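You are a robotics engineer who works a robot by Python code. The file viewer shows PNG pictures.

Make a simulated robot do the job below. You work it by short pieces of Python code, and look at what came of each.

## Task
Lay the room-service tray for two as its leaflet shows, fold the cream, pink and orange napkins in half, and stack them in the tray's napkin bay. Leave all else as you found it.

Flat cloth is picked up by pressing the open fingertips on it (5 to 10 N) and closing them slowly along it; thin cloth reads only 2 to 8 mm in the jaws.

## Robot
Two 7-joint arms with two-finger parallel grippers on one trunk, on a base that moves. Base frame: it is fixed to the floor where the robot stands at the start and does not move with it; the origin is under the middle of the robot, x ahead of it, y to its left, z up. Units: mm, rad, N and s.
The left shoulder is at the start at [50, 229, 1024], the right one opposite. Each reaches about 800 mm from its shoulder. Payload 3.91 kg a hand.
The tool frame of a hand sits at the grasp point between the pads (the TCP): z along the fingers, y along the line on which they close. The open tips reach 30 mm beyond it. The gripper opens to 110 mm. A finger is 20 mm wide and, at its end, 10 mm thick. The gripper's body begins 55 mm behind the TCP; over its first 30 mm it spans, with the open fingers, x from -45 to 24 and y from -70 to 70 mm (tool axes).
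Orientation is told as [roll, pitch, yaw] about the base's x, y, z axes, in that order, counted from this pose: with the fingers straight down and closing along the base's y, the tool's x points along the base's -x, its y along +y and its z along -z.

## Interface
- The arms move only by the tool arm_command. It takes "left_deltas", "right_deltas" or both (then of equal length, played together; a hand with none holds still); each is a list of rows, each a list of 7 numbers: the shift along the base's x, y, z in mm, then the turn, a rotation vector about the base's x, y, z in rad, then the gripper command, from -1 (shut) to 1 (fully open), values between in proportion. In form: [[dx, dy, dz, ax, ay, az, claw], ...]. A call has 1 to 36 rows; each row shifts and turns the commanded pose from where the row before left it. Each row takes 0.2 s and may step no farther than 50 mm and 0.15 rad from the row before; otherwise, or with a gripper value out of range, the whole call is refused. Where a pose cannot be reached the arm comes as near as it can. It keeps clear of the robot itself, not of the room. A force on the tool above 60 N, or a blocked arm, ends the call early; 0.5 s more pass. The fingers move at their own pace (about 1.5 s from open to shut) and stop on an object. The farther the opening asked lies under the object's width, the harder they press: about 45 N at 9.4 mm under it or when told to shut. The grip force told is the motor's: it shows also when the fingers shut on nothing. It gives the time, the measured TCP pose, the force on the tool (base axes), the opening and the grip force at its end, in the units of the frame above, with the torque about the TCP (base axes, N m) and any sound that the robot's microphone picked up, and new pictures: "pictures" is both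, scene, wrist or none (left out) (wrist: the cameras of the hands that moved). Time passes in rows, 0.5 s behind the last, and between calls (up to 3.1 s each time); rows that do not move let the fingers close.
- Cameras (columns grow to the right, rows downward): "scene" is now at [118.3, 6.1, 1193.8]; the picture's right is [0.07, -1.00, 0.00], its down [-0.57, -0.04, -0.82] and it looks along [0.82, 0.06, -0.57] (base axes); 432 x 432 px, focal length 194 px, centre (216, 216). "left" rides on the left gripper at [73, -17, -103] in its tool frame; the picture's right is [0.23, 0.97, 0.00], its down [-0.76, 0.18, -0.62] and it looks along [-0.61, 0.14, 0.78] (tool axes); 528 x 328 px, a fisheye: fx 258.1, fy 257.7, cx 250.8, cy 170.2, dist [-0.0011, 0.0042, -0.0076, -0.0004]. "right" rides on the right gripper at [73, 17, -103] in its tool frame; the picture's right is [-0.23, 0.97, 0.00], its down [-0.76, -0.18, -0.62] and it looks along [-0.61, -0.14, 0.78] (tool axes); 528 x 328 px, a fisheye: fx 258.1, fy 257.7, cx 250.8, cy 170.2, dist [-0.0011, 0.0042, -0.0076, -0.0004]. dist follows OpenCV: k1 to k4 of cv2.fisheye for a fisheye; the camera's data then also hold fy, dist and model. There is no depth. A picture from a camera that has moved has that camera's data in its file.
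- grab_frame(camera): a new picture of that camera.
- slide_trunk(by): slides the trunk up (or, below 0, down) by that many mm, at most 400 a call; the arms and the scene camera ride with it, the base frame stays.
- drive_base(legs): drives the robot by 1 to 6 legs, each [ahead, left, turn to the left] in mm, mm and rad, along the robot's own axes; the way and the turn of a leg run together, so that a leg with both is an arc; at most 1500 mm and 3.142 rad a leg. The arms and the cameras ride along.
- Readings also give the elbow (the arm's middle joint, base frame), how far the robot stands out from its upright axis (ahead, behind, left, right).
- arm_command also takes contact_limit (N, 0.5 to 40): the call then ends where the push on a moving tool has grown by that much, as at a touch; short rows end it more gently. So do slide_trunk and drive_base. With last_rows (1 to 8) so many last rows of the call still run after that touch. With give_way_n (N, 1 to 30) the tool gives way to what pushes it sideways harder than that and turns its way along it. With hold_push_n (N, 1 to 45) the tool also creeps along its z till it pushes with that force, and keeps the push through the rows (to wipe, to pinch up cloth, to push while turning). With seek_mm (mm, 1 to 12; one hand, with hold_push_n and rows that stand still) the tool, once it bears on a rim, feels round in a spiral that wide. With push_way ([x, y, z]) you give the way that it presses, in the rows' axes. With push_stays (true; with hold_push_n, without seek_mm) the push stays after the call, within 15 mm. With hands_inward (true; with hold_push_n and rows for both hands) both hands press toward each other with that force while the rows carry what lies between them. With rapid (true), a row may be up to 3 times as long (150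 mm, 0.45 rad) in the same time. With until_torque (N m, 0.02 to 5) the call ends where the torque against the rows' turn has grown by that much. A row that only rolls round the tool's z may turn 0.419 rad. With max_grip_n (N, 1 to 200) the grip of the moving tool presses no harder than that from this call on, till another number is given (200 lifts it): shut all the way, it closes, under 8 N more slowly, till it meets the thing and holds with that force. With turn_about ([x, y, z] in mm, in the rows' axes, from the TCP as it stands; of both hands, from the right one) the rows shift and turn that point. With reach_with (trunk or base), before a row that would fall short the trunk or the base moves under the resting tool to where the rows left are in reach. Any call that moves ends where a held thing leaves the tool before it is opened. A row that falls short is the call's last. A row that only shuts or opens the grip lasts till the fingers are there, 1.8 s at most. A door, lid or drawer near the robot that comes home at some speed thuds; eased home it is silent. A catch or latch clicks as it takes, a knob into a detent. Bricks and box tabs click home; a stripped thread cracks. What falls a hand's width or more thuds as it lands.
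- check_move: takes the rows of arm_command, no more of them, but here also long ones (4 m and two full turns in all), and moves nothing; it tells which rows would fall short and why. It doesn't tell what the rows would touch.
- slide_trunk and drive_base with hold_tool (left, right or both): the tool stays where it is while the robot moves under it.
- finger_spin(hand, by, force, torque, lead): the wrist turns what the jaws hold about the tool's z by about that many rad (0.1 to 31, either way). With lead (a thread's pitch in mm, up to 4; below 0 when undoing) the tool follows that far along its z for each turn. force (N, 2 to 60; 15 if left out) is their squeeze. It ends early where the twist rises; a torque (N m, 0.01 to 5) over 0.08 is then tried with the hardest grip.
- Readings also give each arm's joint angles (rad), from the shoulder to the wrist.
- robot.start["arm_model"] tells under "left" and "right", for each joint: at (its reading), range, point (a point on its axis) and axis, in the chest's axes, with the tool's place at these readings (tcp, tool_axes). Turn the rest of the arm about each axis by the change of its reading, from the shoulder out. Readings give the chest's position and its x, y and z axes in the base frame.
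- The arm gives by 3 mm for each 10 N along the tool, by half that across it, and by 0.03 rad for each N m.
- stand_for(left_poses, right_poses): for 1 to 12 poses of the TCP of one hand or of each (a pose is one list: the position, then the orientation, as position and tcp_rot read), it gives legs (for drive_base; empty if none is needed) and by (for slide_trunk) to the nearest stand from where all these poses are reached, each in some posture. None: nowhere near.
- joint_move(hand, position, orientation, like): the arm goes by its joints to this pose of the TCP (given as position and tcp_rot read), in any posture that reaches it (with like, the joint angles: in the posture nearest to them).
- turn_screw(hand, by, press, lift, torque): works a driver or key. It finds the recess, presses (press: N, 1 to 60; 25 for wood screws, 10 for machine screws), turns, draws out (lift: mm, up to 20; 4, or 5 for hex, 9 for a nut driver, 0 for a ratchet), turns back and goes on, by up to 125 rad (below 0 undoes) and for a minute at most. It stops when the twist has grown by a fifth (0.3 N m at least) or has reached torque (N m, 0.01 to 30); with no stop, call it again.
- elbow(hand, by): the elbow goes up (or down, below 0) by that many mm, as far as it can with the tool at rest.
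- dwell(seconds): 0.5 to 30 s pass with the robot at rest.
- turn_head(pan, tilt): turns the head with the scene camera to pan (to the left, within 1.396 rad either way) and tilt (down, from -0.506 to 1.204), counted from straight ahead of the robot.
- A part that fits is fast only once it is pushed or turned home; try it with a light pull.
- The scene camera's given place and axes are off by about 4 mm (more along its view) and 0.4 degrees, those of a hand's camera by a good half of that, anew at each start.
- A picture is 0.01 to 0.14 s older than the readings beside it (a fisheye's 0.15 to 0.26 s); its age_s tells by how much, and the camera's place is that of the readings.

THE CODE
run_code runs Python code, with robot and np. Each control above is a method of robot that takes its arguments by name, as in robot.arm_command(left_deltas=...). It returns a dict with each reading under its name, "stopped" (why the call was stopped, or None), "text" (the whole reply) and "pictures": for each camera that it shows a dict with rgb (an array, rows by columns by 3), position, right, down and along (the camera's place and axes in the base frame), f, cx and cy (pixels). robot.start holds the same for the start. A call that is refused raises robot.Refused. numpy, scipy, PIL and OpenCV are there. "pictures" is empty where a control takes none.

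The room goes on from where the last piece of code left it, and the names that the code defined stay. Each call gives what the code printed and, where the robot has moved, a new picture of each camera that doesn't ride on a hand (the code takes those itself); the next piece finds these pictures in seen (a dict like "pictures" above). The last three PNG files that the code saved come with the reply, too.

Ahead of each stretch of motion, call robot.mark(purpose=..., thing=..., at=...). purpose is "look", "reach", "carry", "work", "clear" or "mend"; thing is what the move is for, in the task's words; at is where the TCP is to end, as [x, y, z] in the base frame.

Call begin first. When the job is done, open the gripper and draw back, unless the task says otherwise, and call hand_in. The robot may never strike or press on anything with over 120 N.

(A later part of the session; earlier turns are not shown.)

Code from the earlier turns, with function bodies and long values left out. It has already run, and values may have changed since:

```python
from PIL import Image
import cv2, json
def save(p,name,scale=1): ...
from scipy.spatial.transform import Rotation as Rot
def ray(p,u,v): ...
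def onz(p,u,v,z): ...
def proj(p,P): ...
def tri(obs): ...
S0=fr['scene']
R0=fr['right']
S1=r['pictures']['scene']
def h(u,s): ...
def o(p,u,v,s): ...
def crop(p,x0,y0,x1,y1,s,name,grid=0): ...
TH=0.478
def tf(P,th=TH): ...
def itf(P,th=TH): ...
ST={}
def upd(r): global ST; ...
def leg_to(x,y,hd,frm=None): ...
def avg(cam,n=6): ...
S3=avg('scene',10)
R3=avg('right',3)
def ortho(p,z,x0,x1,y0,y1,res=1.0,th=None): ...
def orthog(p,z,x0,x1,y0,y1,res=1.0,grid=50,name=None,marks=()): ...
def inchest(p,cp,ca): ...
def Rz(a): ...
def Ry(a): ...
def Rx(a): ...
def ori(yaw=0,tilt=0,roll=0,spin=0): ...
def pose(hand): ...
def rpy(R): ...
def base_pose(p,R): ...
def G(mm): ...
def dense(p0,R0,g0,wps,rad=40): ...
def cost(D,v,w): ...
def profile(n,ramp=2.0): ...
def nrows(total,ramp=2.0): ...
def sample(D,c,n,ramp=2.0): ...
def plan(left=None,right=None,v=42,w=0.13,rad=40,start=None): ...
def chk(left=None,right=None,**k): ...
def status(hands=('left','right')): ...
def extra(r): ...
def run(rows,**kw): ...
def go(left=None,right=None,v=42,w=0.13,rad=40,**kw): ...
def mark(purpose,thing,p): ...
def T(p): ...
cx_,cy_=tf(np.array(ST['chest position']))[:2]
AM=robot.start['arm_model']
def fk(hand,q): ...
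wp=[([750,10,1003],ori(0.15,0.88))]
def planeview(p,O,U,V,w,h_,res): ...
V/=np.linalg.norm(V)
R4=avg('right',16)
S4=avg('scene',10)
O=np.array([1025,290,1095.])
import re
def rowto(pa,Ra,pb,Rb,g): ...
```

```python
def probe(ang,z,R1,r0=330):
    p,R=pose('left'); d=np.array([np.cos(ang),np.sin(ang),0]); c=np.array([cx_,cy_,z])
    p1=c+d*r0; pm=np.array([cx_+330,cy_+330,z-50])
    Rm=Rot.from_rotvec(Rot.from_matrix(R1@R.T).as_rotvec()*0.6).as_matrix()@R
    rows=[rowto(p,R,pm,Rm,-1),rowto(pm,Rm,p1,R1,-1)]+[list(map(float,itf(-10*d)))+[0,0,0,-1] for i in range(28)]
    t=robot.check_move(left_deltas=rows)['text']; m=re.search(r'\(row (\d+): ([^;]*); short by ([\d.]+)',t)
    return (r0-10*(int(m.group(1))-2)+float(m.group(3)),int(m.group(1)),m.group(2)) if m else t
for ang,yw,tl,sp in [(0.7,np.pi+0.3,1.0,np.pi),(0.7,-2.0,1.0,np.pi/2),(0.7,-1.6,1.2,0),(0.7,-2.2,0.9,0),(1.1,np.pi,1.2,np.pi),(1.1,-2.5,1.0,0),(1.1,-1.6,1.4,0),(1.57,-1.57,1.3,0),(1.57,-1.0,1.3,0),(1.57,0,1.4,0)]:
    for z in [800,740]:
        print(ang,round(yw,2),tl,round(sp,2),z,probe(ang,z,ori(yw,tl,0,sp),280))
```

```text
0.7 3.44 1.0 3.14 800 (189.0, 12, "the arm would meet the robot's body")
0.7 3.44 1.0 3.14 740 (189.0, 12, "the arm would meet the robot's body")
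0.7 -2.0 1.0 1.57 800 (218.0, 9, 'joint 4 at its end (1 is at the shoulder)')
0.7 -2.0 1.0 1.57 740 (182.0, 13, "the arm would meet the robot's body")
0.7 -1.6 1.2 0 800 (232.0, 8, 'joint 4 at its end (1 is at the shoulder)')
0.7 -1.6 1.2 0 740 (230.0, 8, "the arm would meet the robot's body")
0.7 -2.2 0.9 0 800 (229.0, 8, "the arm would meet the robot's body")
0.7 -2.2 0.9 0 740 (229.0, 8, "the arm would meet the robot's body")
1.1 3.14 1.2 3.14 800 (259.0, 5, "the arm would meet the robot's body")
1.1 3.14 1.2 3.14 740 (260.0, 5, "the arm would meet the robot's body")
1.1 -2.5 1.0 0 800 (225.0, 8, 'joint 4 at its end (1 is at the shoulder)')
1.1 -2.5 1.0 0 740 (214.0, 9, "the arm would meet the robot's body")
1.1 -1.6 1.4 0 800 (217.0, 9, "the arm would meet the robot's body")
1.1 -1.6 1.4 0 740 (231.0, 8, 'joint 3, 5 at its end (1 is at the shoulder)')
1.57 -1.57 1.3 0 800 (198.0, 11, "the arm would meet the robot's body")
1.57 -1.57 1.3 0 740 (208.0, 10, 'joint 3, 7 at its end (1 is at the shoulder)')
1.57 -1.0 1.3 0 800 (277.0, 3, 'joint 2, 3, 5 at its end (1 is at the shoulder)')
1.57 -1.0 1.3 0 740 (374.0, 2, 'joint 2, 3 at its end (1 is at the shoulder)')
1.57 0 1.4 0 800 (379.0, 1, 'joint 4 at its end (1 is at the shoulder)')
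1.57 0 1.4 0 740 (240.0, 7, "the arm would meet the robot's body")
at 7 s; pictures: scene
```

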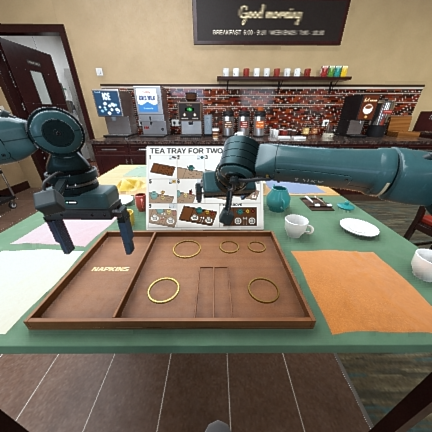

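```python
def drive(x,y,hd,**kw):
    P=itf([x,y,0]); lg=leg_to(P[0],P[1],hd+TH); r=upd(robot.drive_base(legs=[lg],**kw)); extra(r); status(); return r
mark('reach','the teapot',[987,-250,885])
r=drive(262,-215,0.785)
r=upd(robot.turn_head(pan=-0.80,tilt=0.55))
S5=avg('scene',6); save(S5,'s.png',3)
L5=avg('left',2);R5=avg('right',2); save(L5,'l.png',2); save(R5['rgb'][::-1,::-1],'r.png',2)
```

```text
left p [392.7 251.4 980.1] rpy [-0.009, 0.005, 0.786] F [0.4 0.1 0.1] T [-0.02, 0.05, 0.0] w 110.1 gf 0.0 q [2.1, 0.9, -1.77, 1.83, 1.95, -1.7, 0.92] elb [  96.   274.6 1124.9]
right p [ 693.6  192.5 1003.1] rpy [-0.005, -0.876, 0.938] F [-0.3 -0.2  0.2] T [0.01, -0.06, -0.07] w 110.1 gf 0.0 q [1.89, 0.35, -1.66, 1.59, -2.08, 1.21, -1.92] elb [ 716.3 -204.4 1114. ]
base [ 256.1 -213.7] 0.788 chest [ 256.4 -214.6 1023.6] t 10.4 stopped None
at 12 s; pictures: scene, s.png, l.png, r.png
```

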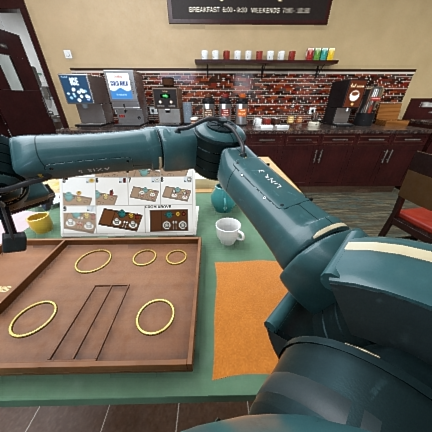

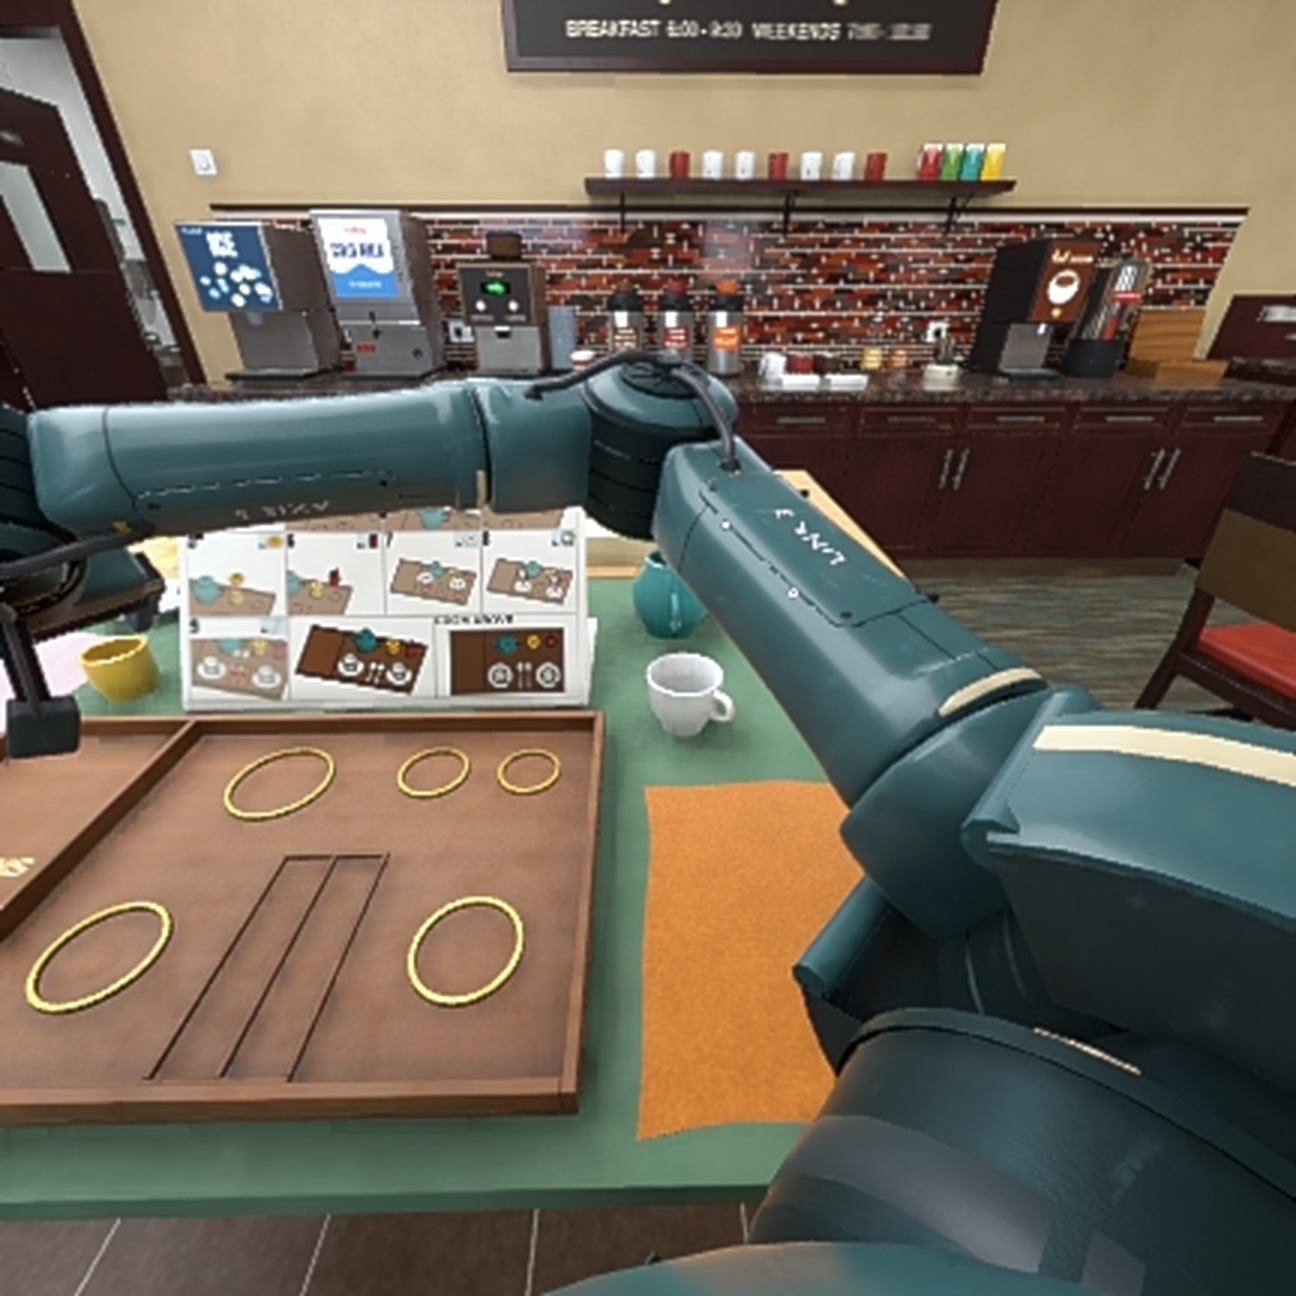

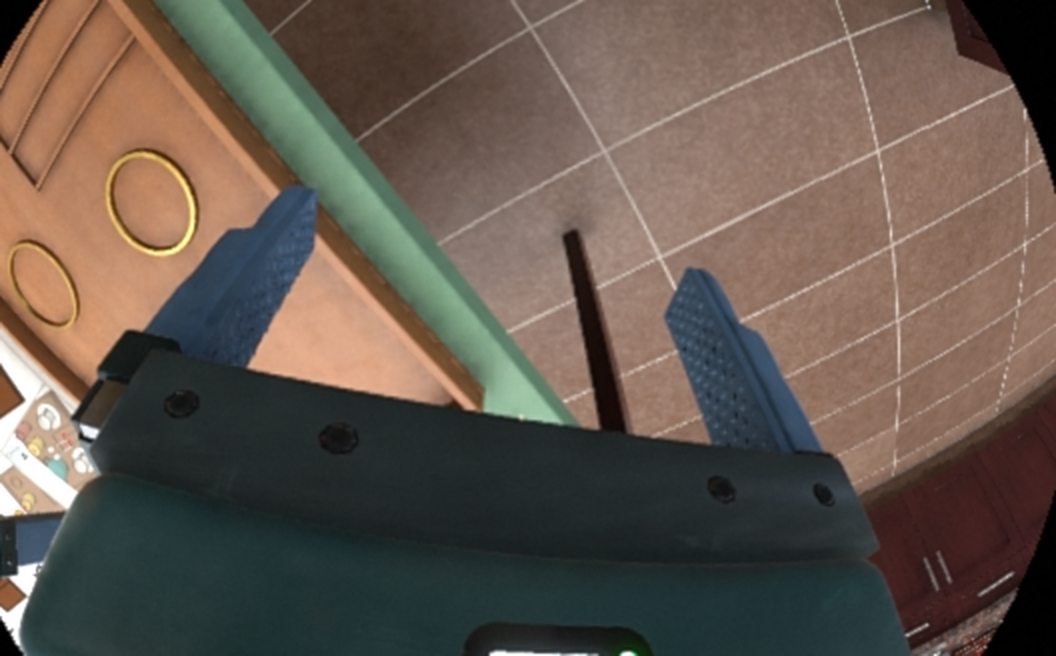

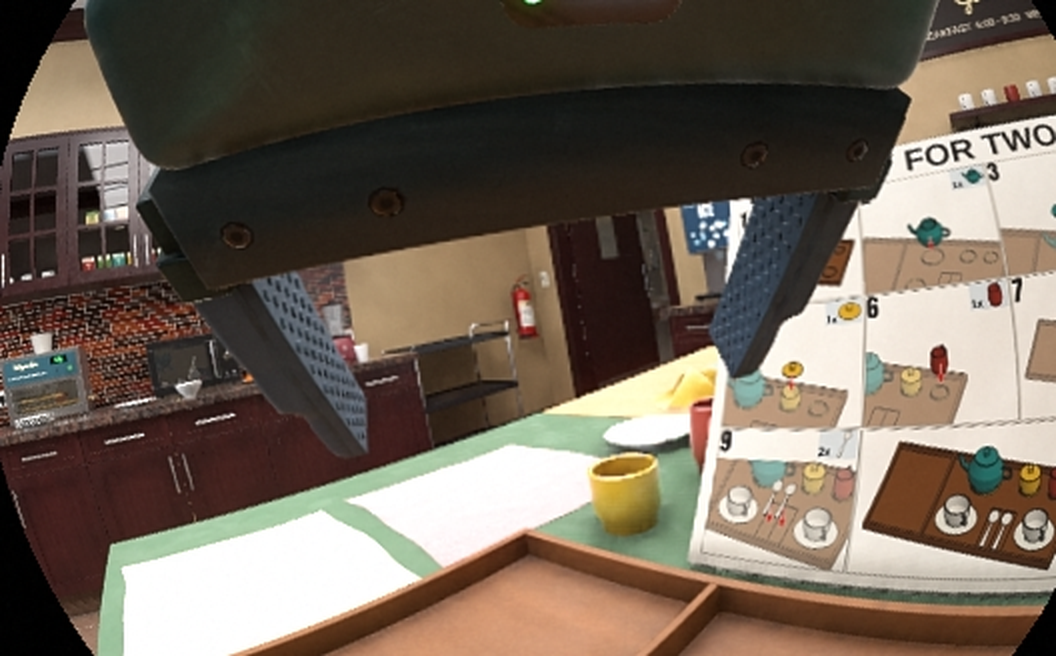

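```python
def of(p,u,v,s): return (p,527-h(u,s),327-h(v,s))
def trit(obs,name=''):
    X,res=tri(obs); print(name,tf(X),[r_.tolist() for r_ in res]); return tf(X)
trit([(S0,174.5,150.8),(S4,279.3,187.3),of(R4,1262,541,3)],'pot rim')
trit([(S0,178.3,161.5),(S4,282.3,199.5),of(R4,1322,604,3),o(S5,677,596,3)],'handle top')
trit([(S0,178.6,168.5),(S4,281.6,207.5),of(R4,1325,662,3),o(S5,677,620,3)],'handle low')
trit([(S0,187.8,172.5),(S4,296.3,219),of(R4,1508,679,3),o(S5,685,673,3)],'cupA rim')
trit([(S0,230.7,158),(S4,346.7,201.5),of(R4,1550,541,3)],'knob')
trit([o(S3,561,747,3),o(S5,279,783,3),o(L5,42,284,2)],'ring pot')
trit([o(S3,490,871,3),o(S5,99,956,3),o(L5,152,201,2)],'ring L')
trit([o(S3,790,871,3),o(S5,465,950,3),o(R3,626,231,2)],'ring R')
orthog(S5,826,480,900,-220,300,0.4,50,'a.png')
crop(R4['rgb'][::-1,::-1].copy(),385,160,528,290,9,'b.png',10)
crop(S5,195,175,255,255,12,'c.png',10)
```

```text
pot rim [1040.1 -239.1  917.4] [[0.0, 0.9], [0.8, 0.6], [2.1, 3.1]]
handle top [ 981.6 -239.5  888.9] [[0.1, -0.0], [1.1, 0.4], [3.1, 3.6], [-0.3, 1.7]]
handle low [ 979.  -239.1  856.4] [[0.6, -0.0], [0.5, 0.1], [2.7, 4.0], [-0.6, 2.1]]
cupA rim [ 832.3 -238.7  885.8] [[-0.2, 1.3], [0.6, 0.1], [1.1, 5.2], [-0.2, 0.4]]
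knob [1038.9 -539.6  849.9] [[-0.1, -0.3], [0.2, 1.2], [0.7, 1.2]]
ring pot [745.5 118.5 830.9] [[0.0, 0.6], [0.3, 1.2], [-1.5, 2.7]]
ring L [589.5 153.3 832.2] [[0.2, 0.9], [-0.3, 1.9], [-2.4, 3.7]]
ring R [592.1 -82.1 830.7] [[0.6, 0.1], [1.1, 0.8], [3.6, 1.1]]
at 12 s; pictures: a.png, b.png, c.png
```

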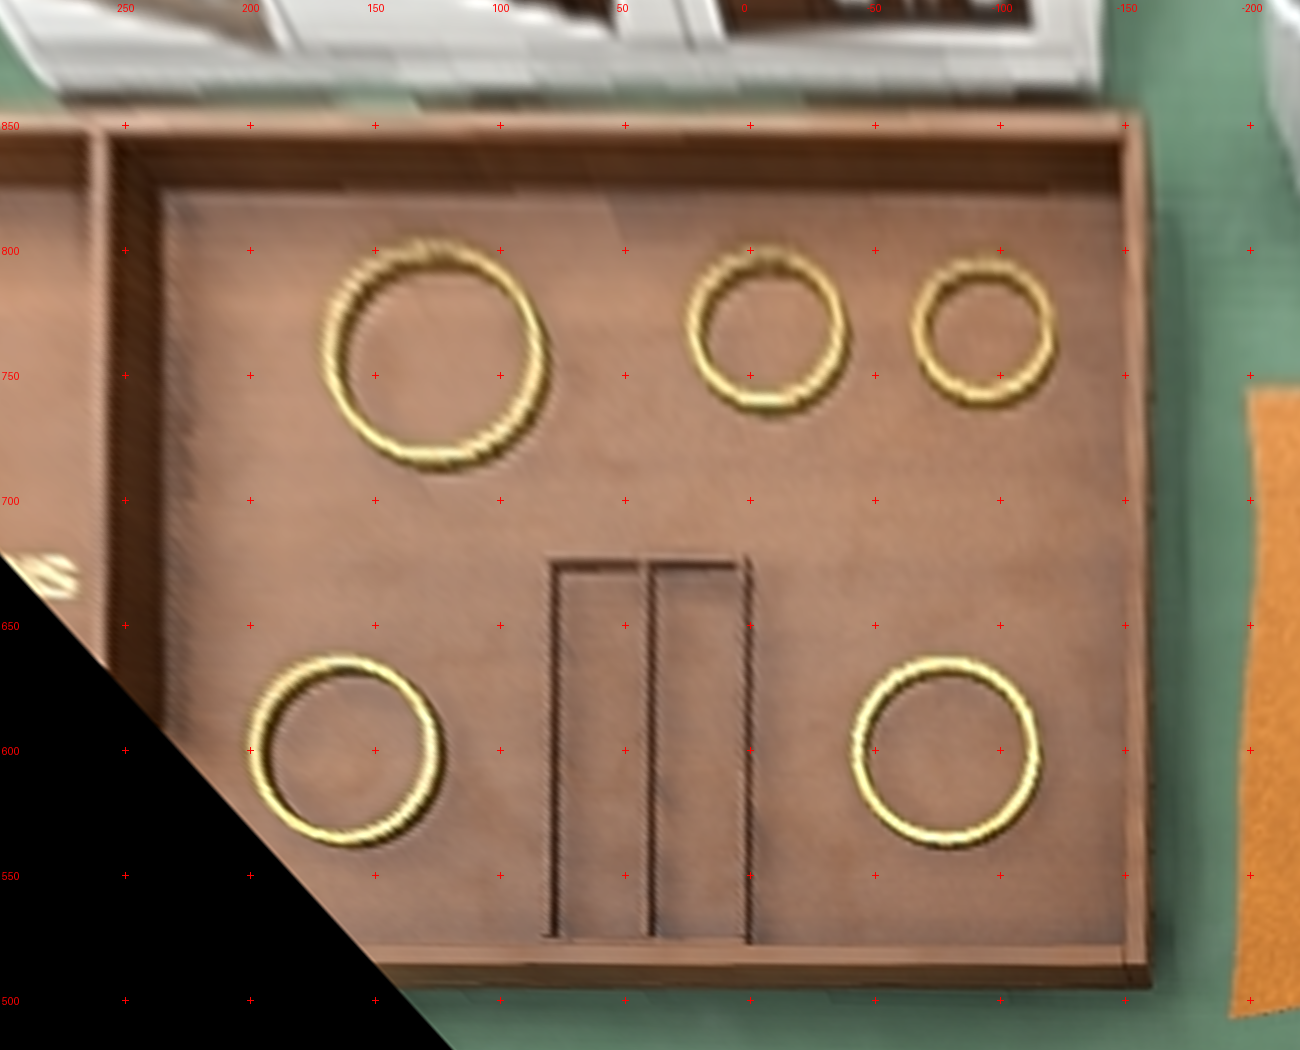

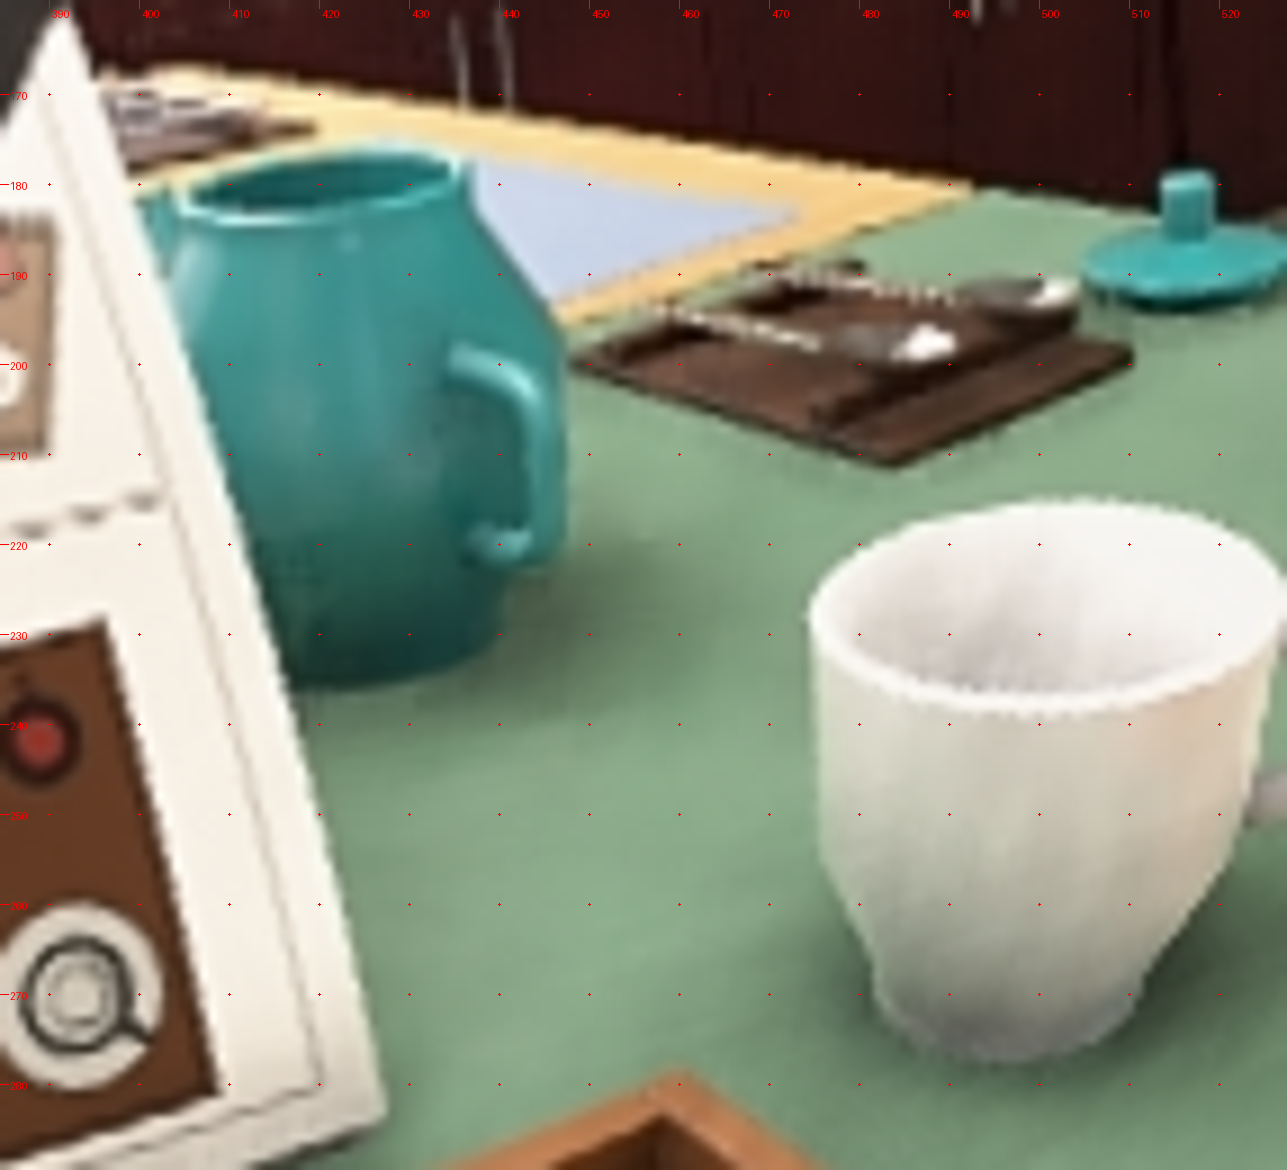

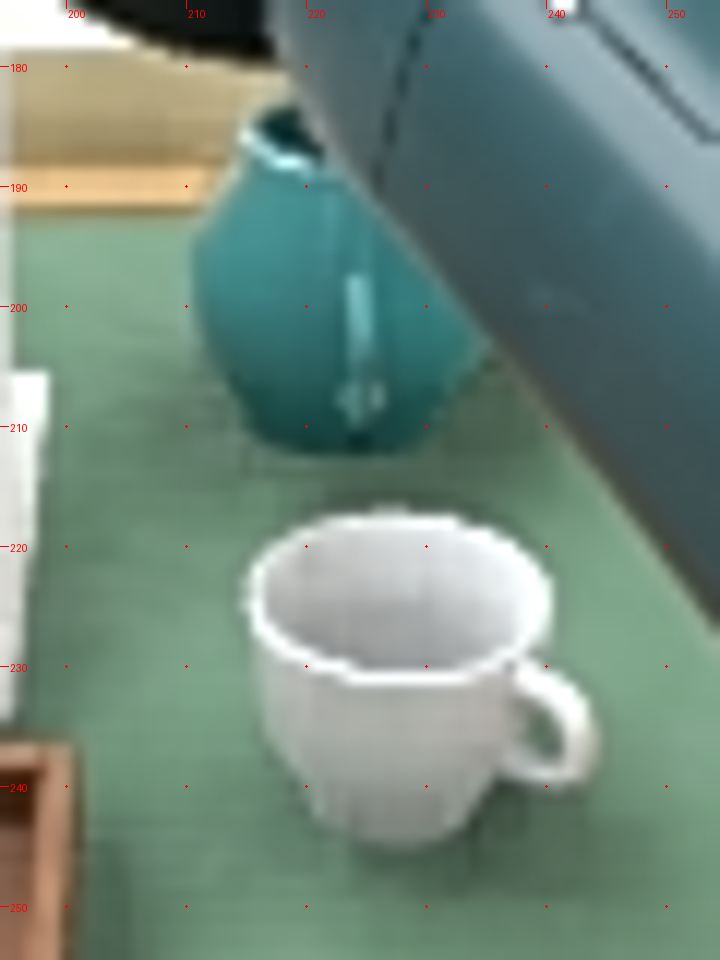

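```python
from PIL import ImageDraw
def camtool(p,hand):
    P,R=pose(hand); q=T(p); c=dict(q)
    c['position']=R.T@(q['position']-P)
    for k in('right','down','along'): c[k]=R.T@q[k]
    return c
CL=camtool(L5,'left'); CR=camtool(R5,'right')
print(CL['position'],CR['position'])
def overlay(p,pts,box,s,name,cam=None,lines=(),col=(255,0,0),grid=0):
    x0,y0,x1,y1=box
    crop(p,x0,y0,x1,y1,s,name,grid); im=Image.open(name); d=ImageDraw.Draw(im)
    cam=T(p) if cam is None else cam
    for P in pts:
        u,v=proj(cam,P); X=(u+0.5-x0)*s;Y=(v+0.5-y0)*s; d.ellipse([X-2,Y-2,X+2,Y+2],fill=col)
    for L in lines:
        uv=proj(cam,np.array(L)); d.line([((u+0.5-x0)*s,(v+0.5-y0)*s) for u,v in uv],fill=col)
    im.save(name)
def fingerlines(w):
    Ls=[]
    for sg in(1,-1):
        y=sg*w/2; y2=sg*(w/2+10)
        Ls.append([[10,y,-30],[10,y,30],[-10,y,30],[-10,y,-30]]); Ls.append([[10,y,30],[10,y2,30],[10,y2,10]])
    return Ls
overlay(L5,[],(90,70,400,200),5,'a.png',CL,fingerlines(110),grid=10)
overlay(R0,[],(110,80,420,210),5,'b.png',CR,fingerlines(110),grid=10)
```

```text
[  72.2  -17.6 -101.8] [  74.2   17.5 -103.7]
at 12 s; pictures: a.png, b.png
```

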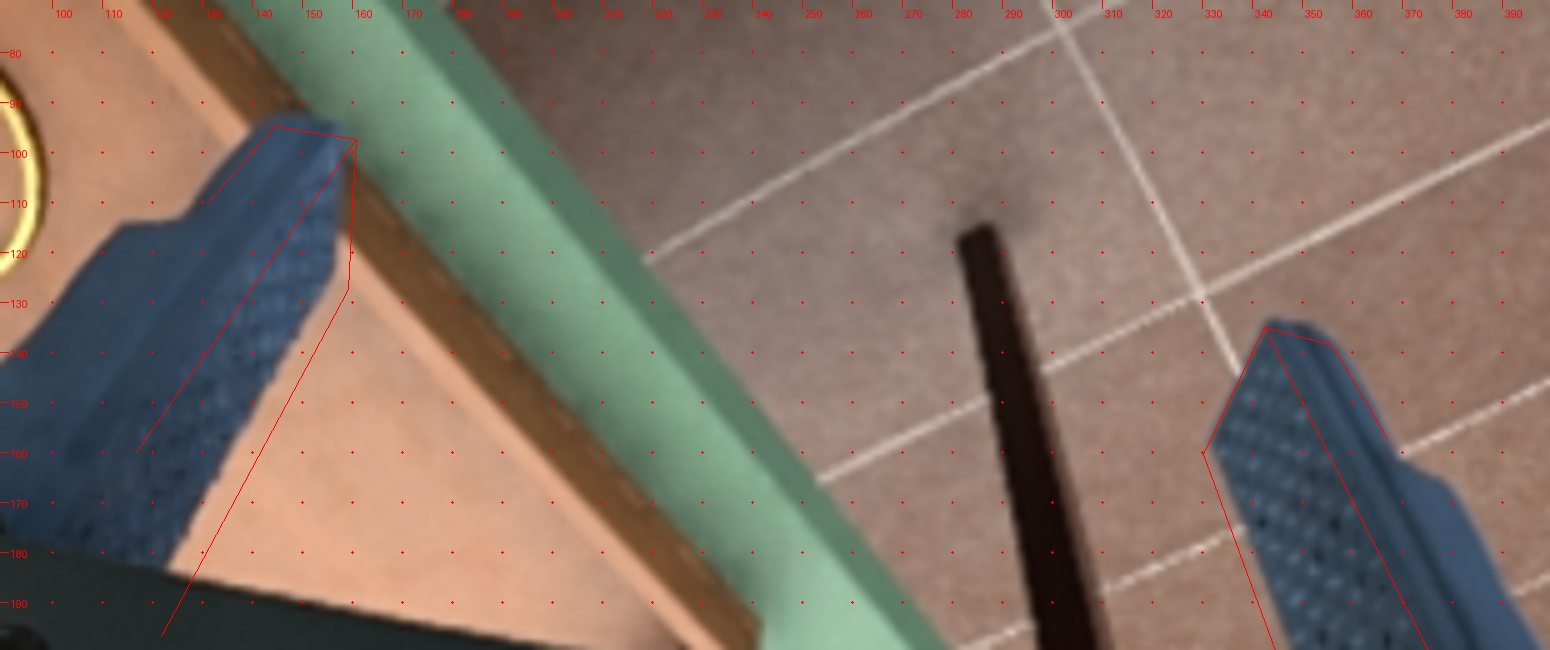

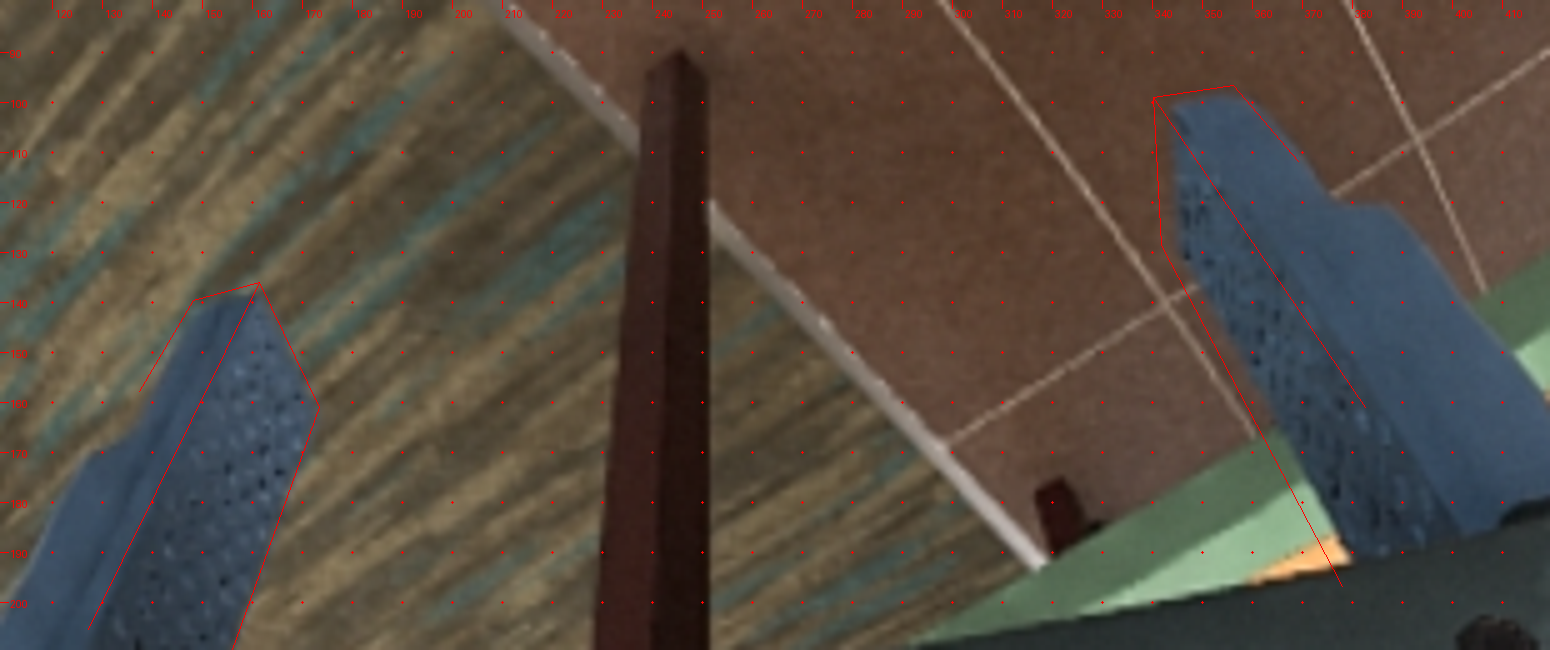

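```python
CORR={'left':(-0.8,-2.0),'right':(1.7,1.8)}
def cam(hand,n=4):
    p=avg(hand,n); du,dv=CORR[hand]
    p['position']=np.array(p['position'],float)-0.5*(du*np.array(p['right'])+dv*np.array(p['down']))*150/258
    p['cx']=p['cx']+du/2; p['cy']=p['cy']+dv/2
    p['pose']=pose(hand); p['w']=ST[hand+'_grip_width']; p['hand']=hand
    return p
def show(p,name='r.png',s=2.5,flip=True):
    a=p['rgb'][::-1,::-1] if flip else p['rgb']
    Image.fromarray(a).resize((int(a.shape[1]*s),int(a.shape[0]*s)),Image.BICUBIC).save(name)
pre=[([740,-120,1010],ori(0.3,0.5),G(80)),([840,-239,1000],ori(0,0.33),G(60)),([945,-239,960],ori(0,0.3),G(50))]
full=pre+[([970,-239,882],ori(0,0.3)),([970,-239,975],ori(0,0.3)),([720,-239,975],ori(0.2,0.3)),([700,-20,950],ori(1.57,0.3)),([752,50,950],ori(1.57,0.3)),([752,50,890],ori(1.57,0.3))]
print(chk(right=full))
mark('reach','the teapot',[970,-239,882])
r=go(right=pre,rad=80)
R6=cam('right'); show(R6)
```

```text
(38, 'right hand would fall short: row 31, 32, 33 (row 31: joint 7 at its end (1 is at the shoulder); short by 9.0 mm and 0.0 rad; another posture of the arm reaches the last pose; with reach_with the robot looks for a place from which the rows are in reach)')
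  >> right joints allow a turn about the tool's z of: [5.061, -0.873]
right p [ 945.4 -239.7  959.5] rpy [-0.003, -0.3, -0.002] F [-0.  -0.3  0.2] T [0.04, 0.01, 0.0] w 50.6 gf 0.0 q [1.98, 1.29, -1.72, 1.55, -1.72, 1.67, -2.13] elb [ 728.4 -481.1 1062.9]
base [ 256.2 -213.8] 0.788 chest [ 256.7 -215.  1023.5] t 15.6 stopped None
at 16 s; pictures: scene, r.png
```

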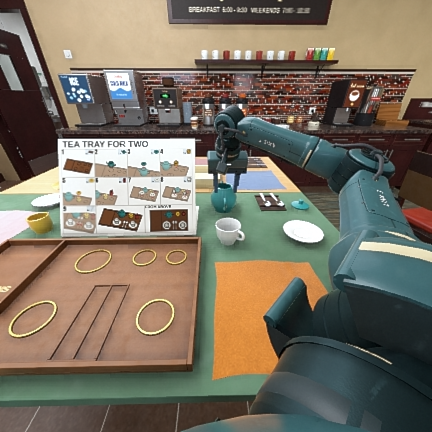

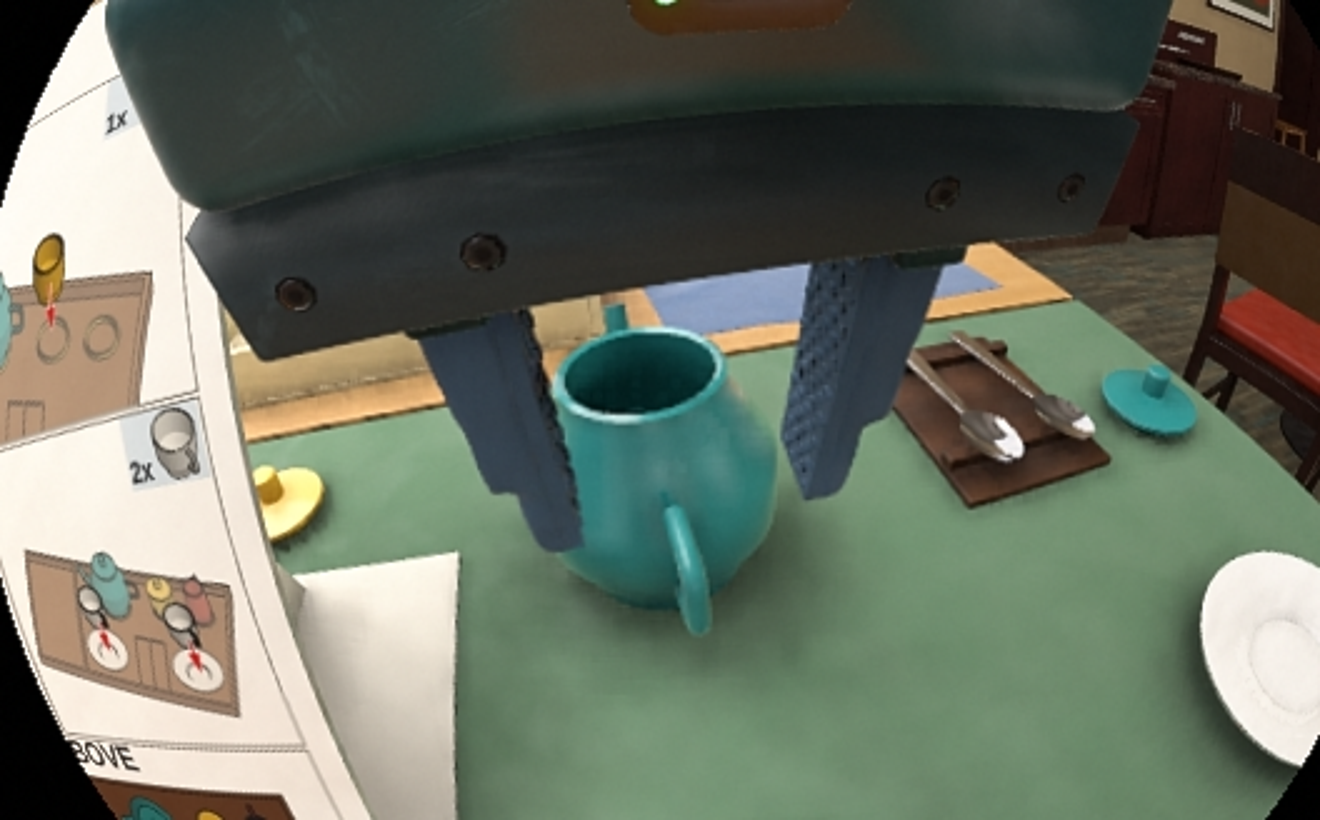

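```python
from scipy.optimize import least_squares
def chest(stand=None):
    if stand is None:
        return tf(np.array(ST['chest position'])), Rz(-TH)@np.array(ST['chest axes']).T
    return np.array([stand[0],stand[1],stand[3] if len(stand)>3 else 1024.]),Rz(stand[2])
def fkt(hand,q,stand=None):
    c,A=chest(stand); p,R,pts,axs=fk(hand,q); return c+A@p,A@R,c+pts@A.T
def ik(hand,p,R,q0=None,ez=None,stand=None,lim=False):
    q0=np.array(ST[hand+'_joint angles'] if q0 is None else q0,float); rg=np.array(AM[hand]['range'])
    def f(q):
        P,Q,pts=fkt(hand,q,stand)
        e=[*(P-p),*(200*Rot.from_matrix(Q@R.T).as_rotvec()),*(0.3*(q-q0))]
        if ez is not None: e.append(0.2*(pts[3][2]-ez))
        return e
    s=least_squares(f,np.clip(q0,rg[:,0]+1e-3,rg[:,1]-1e-3),bounds=(rg[:,0],rg[:,1]) if lim else (-np.inf,np.inf))
    P,Q,pts=fkt(hand,s.x,stand)
    return s.x,np.linalg.norm(P-p),pts[3]
for tl in [0.0,0.15,0.3,0.45]:
    for ez in [1000,1040,1080,1120]:
        q,e,el=ik('right',np.array([752,50,890.]),ori(1.57,tl),q0=[1.6,.6,-1.6,1.4,-1.6,1.6,-2.9],ez=ez)
        print(tl,ez,np.round(q,2).tolist(),round(e,1),el)
S6=avg('scene',6)
crop(R6['rgb'][::-1,::-1].copy(),200,110,330,270,7,'a.png',10)
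```

```text
0.0 1000 [1.46, 0.5, -1.21, 1.38, -1.73, 1.85, -3.09] 0.0 [ 745.8 -239.7 1000. ]
0.0 1040 [1.62, 0.54, -1.47, 1.38, -1.55, 1.7, -3.08] 0.0 [ 749.  -247.9 1040. ]
0.0 1080 [1.79, 0.53, -1.73, 1.38, -1.38, 1.56, -3.1] 0.0 [ 744.9 -250.5 1080. ]
0.0 1120 [1.95, 0.49, -1.99, 1.38, -1.2, 1.41, -3.14] 0.0 [ 733.1 -247.4 1120. ]
0.15 1000 [1.46, 0.6, -1.23, 1.5, -1.7, 1.69, -3.07] 0.0 [ 754.4 -268.8 1000. ]
0.15 1040 [1.63, 0.63, -1.48, 1.5, -1.55, 1.55, -3.06] 0.0 [ 756.7 -276.6 1040. ]
0.15 1080 [1.8, 0.63, -1.74, 1.5, -1.39, 1.4, -3.07] 0.0 [ 752.4 -279.  1080. ]
0.15 1120 [1.97, 0.58, -2.0, 1.5, -1.23, 1.26, -3.11] 0.0 [ 741.2 -275.9 1120. ]
0.3 1000 [1.45, 0.7, -1.25, 1.61, -1.68, 1.52, -3.05] 0.0 [ 760.1 -298.  1000. ]
0.3 1040 [1.63, 0.72, -1.51, 1.61, -1.55, 1.37, -3.04] 0.0 [ 761.5 -305.  1040. ]
0.3 1080 [1.82, 0.72, -1.77, 1.61, -1.41, 1.23, -3.05] 0.0 [ 756.9 -306.6 1080. ]
0.3 1120 [1.99, 0.67, -2.02, 1.61, -1.26, 1.09, -3.09] 0.0 [ 746.2 -302.8 1120. ]
0.45 1000 [1.44, 0.79, -1.28, 1.7, -1.68, 1.33, -3.04] 0.0 [ 762.9 -326.8 1000. ]
0.45 1040 [1.64, 0.81, -1.55, 1.7, -1.56, 1.19, -3.03] 0.0 [ 763.6 -332.3 1040. ]
0.45 1080 [1.84, 0.8, -1.82, 1.7, -1.44, 1.05, -3.04] 0.0 [ 758.8 -332.6 1080. ]
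0.45 1120 [2.02, 0.74, -2.08, 1.7, -1.29, 0.9, -3.08] 0.0 [ 748.4 -327.4 1120. ]
at 16 s; pictures: a.png
```

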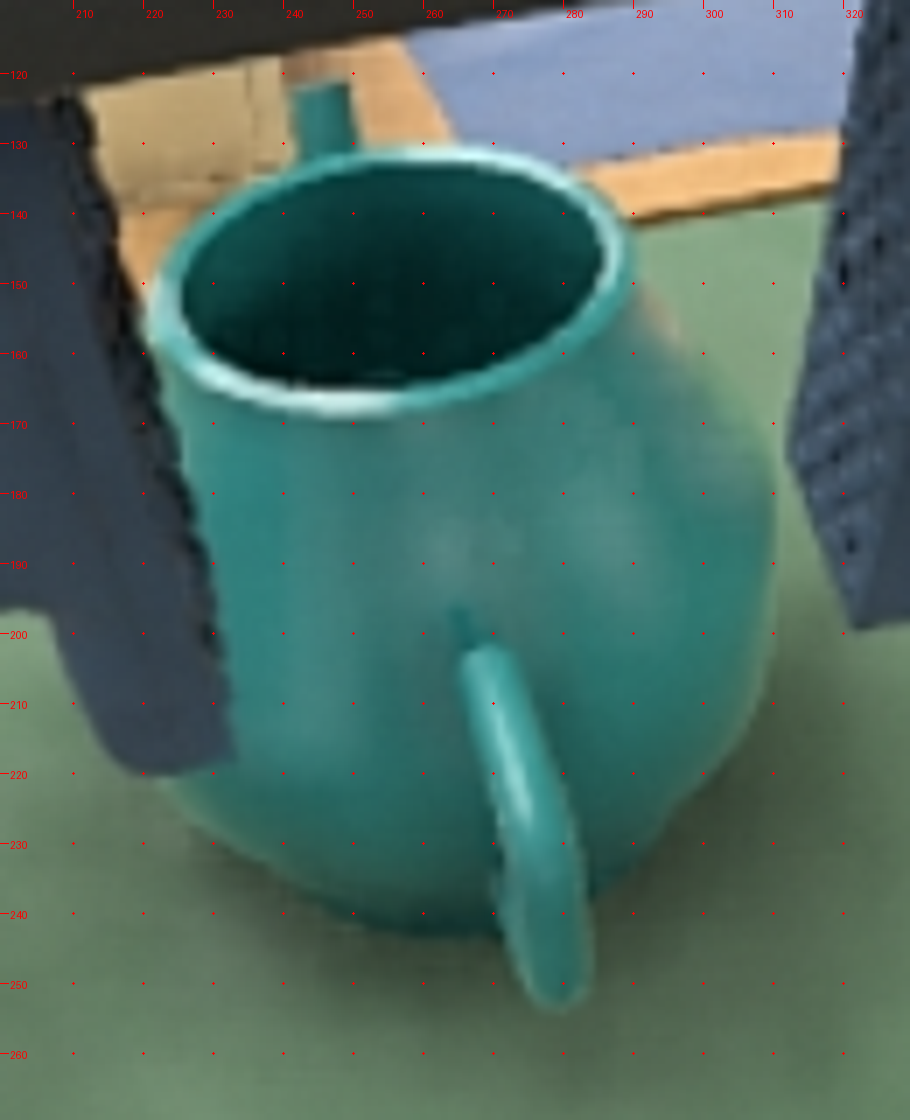

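```python
def fl(u,v): return (527-u,327-v)
def circ(c,z,r,n=72):
    a=np.linspace(0,2*np.pi,n+1); return np.stack([c[0]+r*np.cos(a),c[1]+r*np.sin(a),np.full(n+1,z)],-1)
def fitcirc(obs,x0,fix={}):
    "obs: [(pic,[(u,v),...])]; x0=(x,y,z,r)"
    free=[i for i in range(4) if i not in fix]
    def full(x):
        X=np.array(x0,float); X[free]=x
        for k,v in fix.items(): X[k]=v
        return X
    def f(x):
        X=full(x); e=[]
        for p,pts in obs:
            uv=proj(T(p),circ(X[:2],X[2],X[3],720)); c=uv.mean(0)
            for q in pts:
                d=np.linalg.norm(uv-q,axis=1); i=min(np.argmin(d),719); t=uv[i+1]-uv[i]; t/=np.linalg.norm(t); nn=np.array([t[1],-t[0]])
                e.append((np.array(q)-uv[i])@nn)
        return e
    s=least_squares(f,np.array(x0,float)[free],diff_step=1e-4); return full(s.x),np.round(s.fun,1)
def ov(p,lines,box,s,name,pts=(),flip=None,grid=10,col=(255,0,0)):
    flip=(p.get('model')=='fisheye') if flip is None else flip
    a=p['rgb'][::-1,::-1].copy() if flip else p['rgb']; x0,y0,x1,y1=box
    crop(a,x0,y0,x1,y1,s,name,grid); im=Image.open(name); d=ImageDraw.Draw(im); c=T(p)
    def px(P):
        uv=np.atleast_2d(proj(c,np.array(P,float)))
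        if flip: uv=np.array([527,327])-uv
        return [((u+0.5-x0)*s,(v+0.5-y0)*s) for u,v in uv]
    for L in lines: d.line(px(L),fill=col)
    for P in pts:
        X,Y=px(P)[0]; d.ellipse([X-2,Y-2,X+2,Y+2],fill=col)
    im.save(name)
R4c=dict(R4); R4c['cx']=R4['cx']+0.85; R4c['cy']=R4['cy']+0.9; R4c['position']=np.array(R4['position'])-0.5*(1.7*R4['right']+1.8*R4['down'])*150/258
o6=(R6,[fl(*q) for q in[(222.5,154),(288,145),(260,131.3),(250,167),(232,139),(277,135),(280,158),(230,163.5)]])
o4=(R4c,[fl(*q) for q in[(404,182),(436,178),(425,175.7),(415,184),(428,182),(411,177.7)]])
print(fitcirc([o6,o4],(1040,-239,917,28)))
for z in (912,917,922): print(fitcirc([o6],(1040,-239,917,28),{2:z}))
trit([(R6,*fl(268.5,203)),(R4c,*fl(435,199.3))],'junction top')
trit([(R6,*fl(245.3,121.5)),(S4,273.7,184),(S6,222.5,181)],'spout')
trit([(R6,*fl(462.5,147.5)),(R4c,*fl(516.5,179.3))],'knob top')
for z in (840,850): print('sugar knob',onz(T(R6),*fl(105.5,189),z))
crop(S6,195,170,320,250,10,'b.png',10)
```

```text
(array([1040.7, -240.7,  910.1,   29.9]), array([-0.2,  0. , -0.2,  0.8, -0.1,  0.7,  1. , -0.2,  0.4, -2.4, -0. , -0.8, -1. ,  0.3]))
(array([1038.1, -240.2,  912. ,   29.3]), array([-0. , -0.6, -0.1,  0.4,  0.1,  0.6,  0.4, -0.4]))
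(array([1030.2, -239.5,  917. ,   28.1]), array([-0. , -0.6, -0.1,  0.4,  0.1,  0.6,  0.4, -0.4]))
(array([1022.3, -238.8,  922. ,   26.9]), array([-0. , -0.6, -0.1,  0.4,  0.1,  0.6,  0.4, -0.4]))
junction top [ 994.7 -243.3  881.2] [[-2.0, -1.7], [1.1, 0.6]]
spout [1118.7 -237.4  904.2] [[2.6, 3.4], [0.5, 0.6], [0.1, 0.4]]
knob top [1057.7 -568.9  836.3] [[-1.4, -0.0], [0.8, -0.4]]
sugar knob [1115.9  -29.7  840. ]
sugar knob [1102.   -39.6  850. ]
at 16 s; pictures: b.png
```

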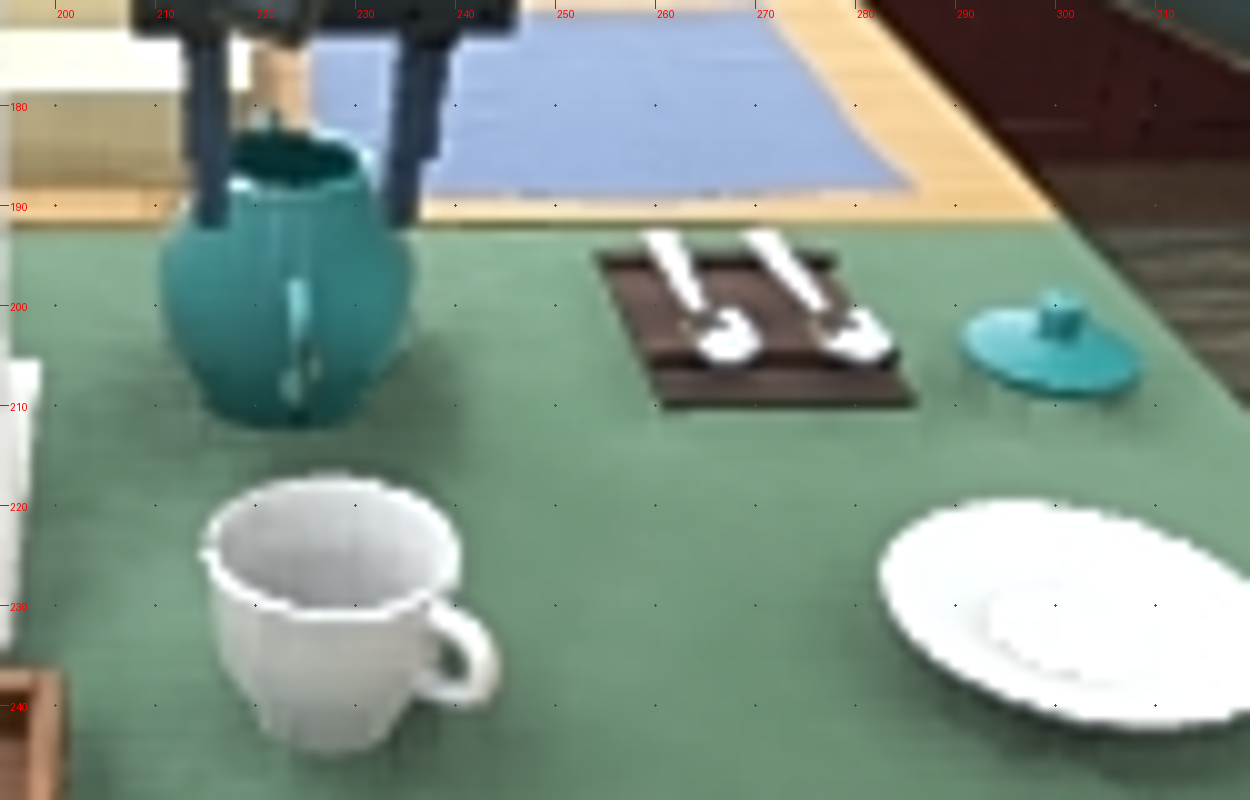

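```python
r=go(right=[([957,-242,915],ori(0.02,0.24),G(40))],v=30)
R7=cam('right'); show(R7)
crop(R7['rgb'][::-1,::-1].copy(),190,60,350,270,5,'a.png',10)
def ony(c,u,v,y):
    d=ray(c,u,v); o_=np.array(c['position']); return o_+d*(y-o_[1])/d[1]
def onx(c,u,v,x):
    d=ray(c,u,v); o_=np.array(c['position']); return o_+d*(x-o_[0])/d[0]
for q in [(447.5,210),(444,202),(435,198),(441,223),(441,212)]: print(q,ony(T(R4c),*fl(*q),-240))
for z in (845,850,855): print(onz(T(R6),*fl(279,254),z))
for z in (815,820): print('base',onz(T(R6),*fl(266,243.5),z))
```

```text
>> right joints allow a turn about the tool's z of: [5.061, -0.698]
right p [ 956.6 -242.   915. ] rpy [-0.002, -0.243, 0.026] F [0.4 0.3 0.3] T [-0.04, 0.05, -0.02] w 41.6 gf 0.0 q [1.89, 1.29, -1.74, 1.5, -1.69, 1.58, -2.2] elb [ 730.7 -478.7 1053.1]
base [ 256.2 -213.8] 0.788 chest [ 256.8 -215.  1023.5] t 16.7 stopped None
(447.5, 210) [ 950.7 -240.   871.7]
(444, 202) [ 959.9 -240.   883.1]
(435, 198) [ 986.4 -240.   884.8]
(441, 223) [ 970.2 -240.   844.5]
(441, 212) [ 969.6 -240.   864. ]
[ 968.7 -242.4  845. ]
[ 965.4 -241.9  850. ]
[ 962.1 -241.4  855. ]
base [1004.8 -235.5  815. ]
base [1001.2 -235.2  820. ]
at 17 s; pictures: scene, r.png, a.png
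```

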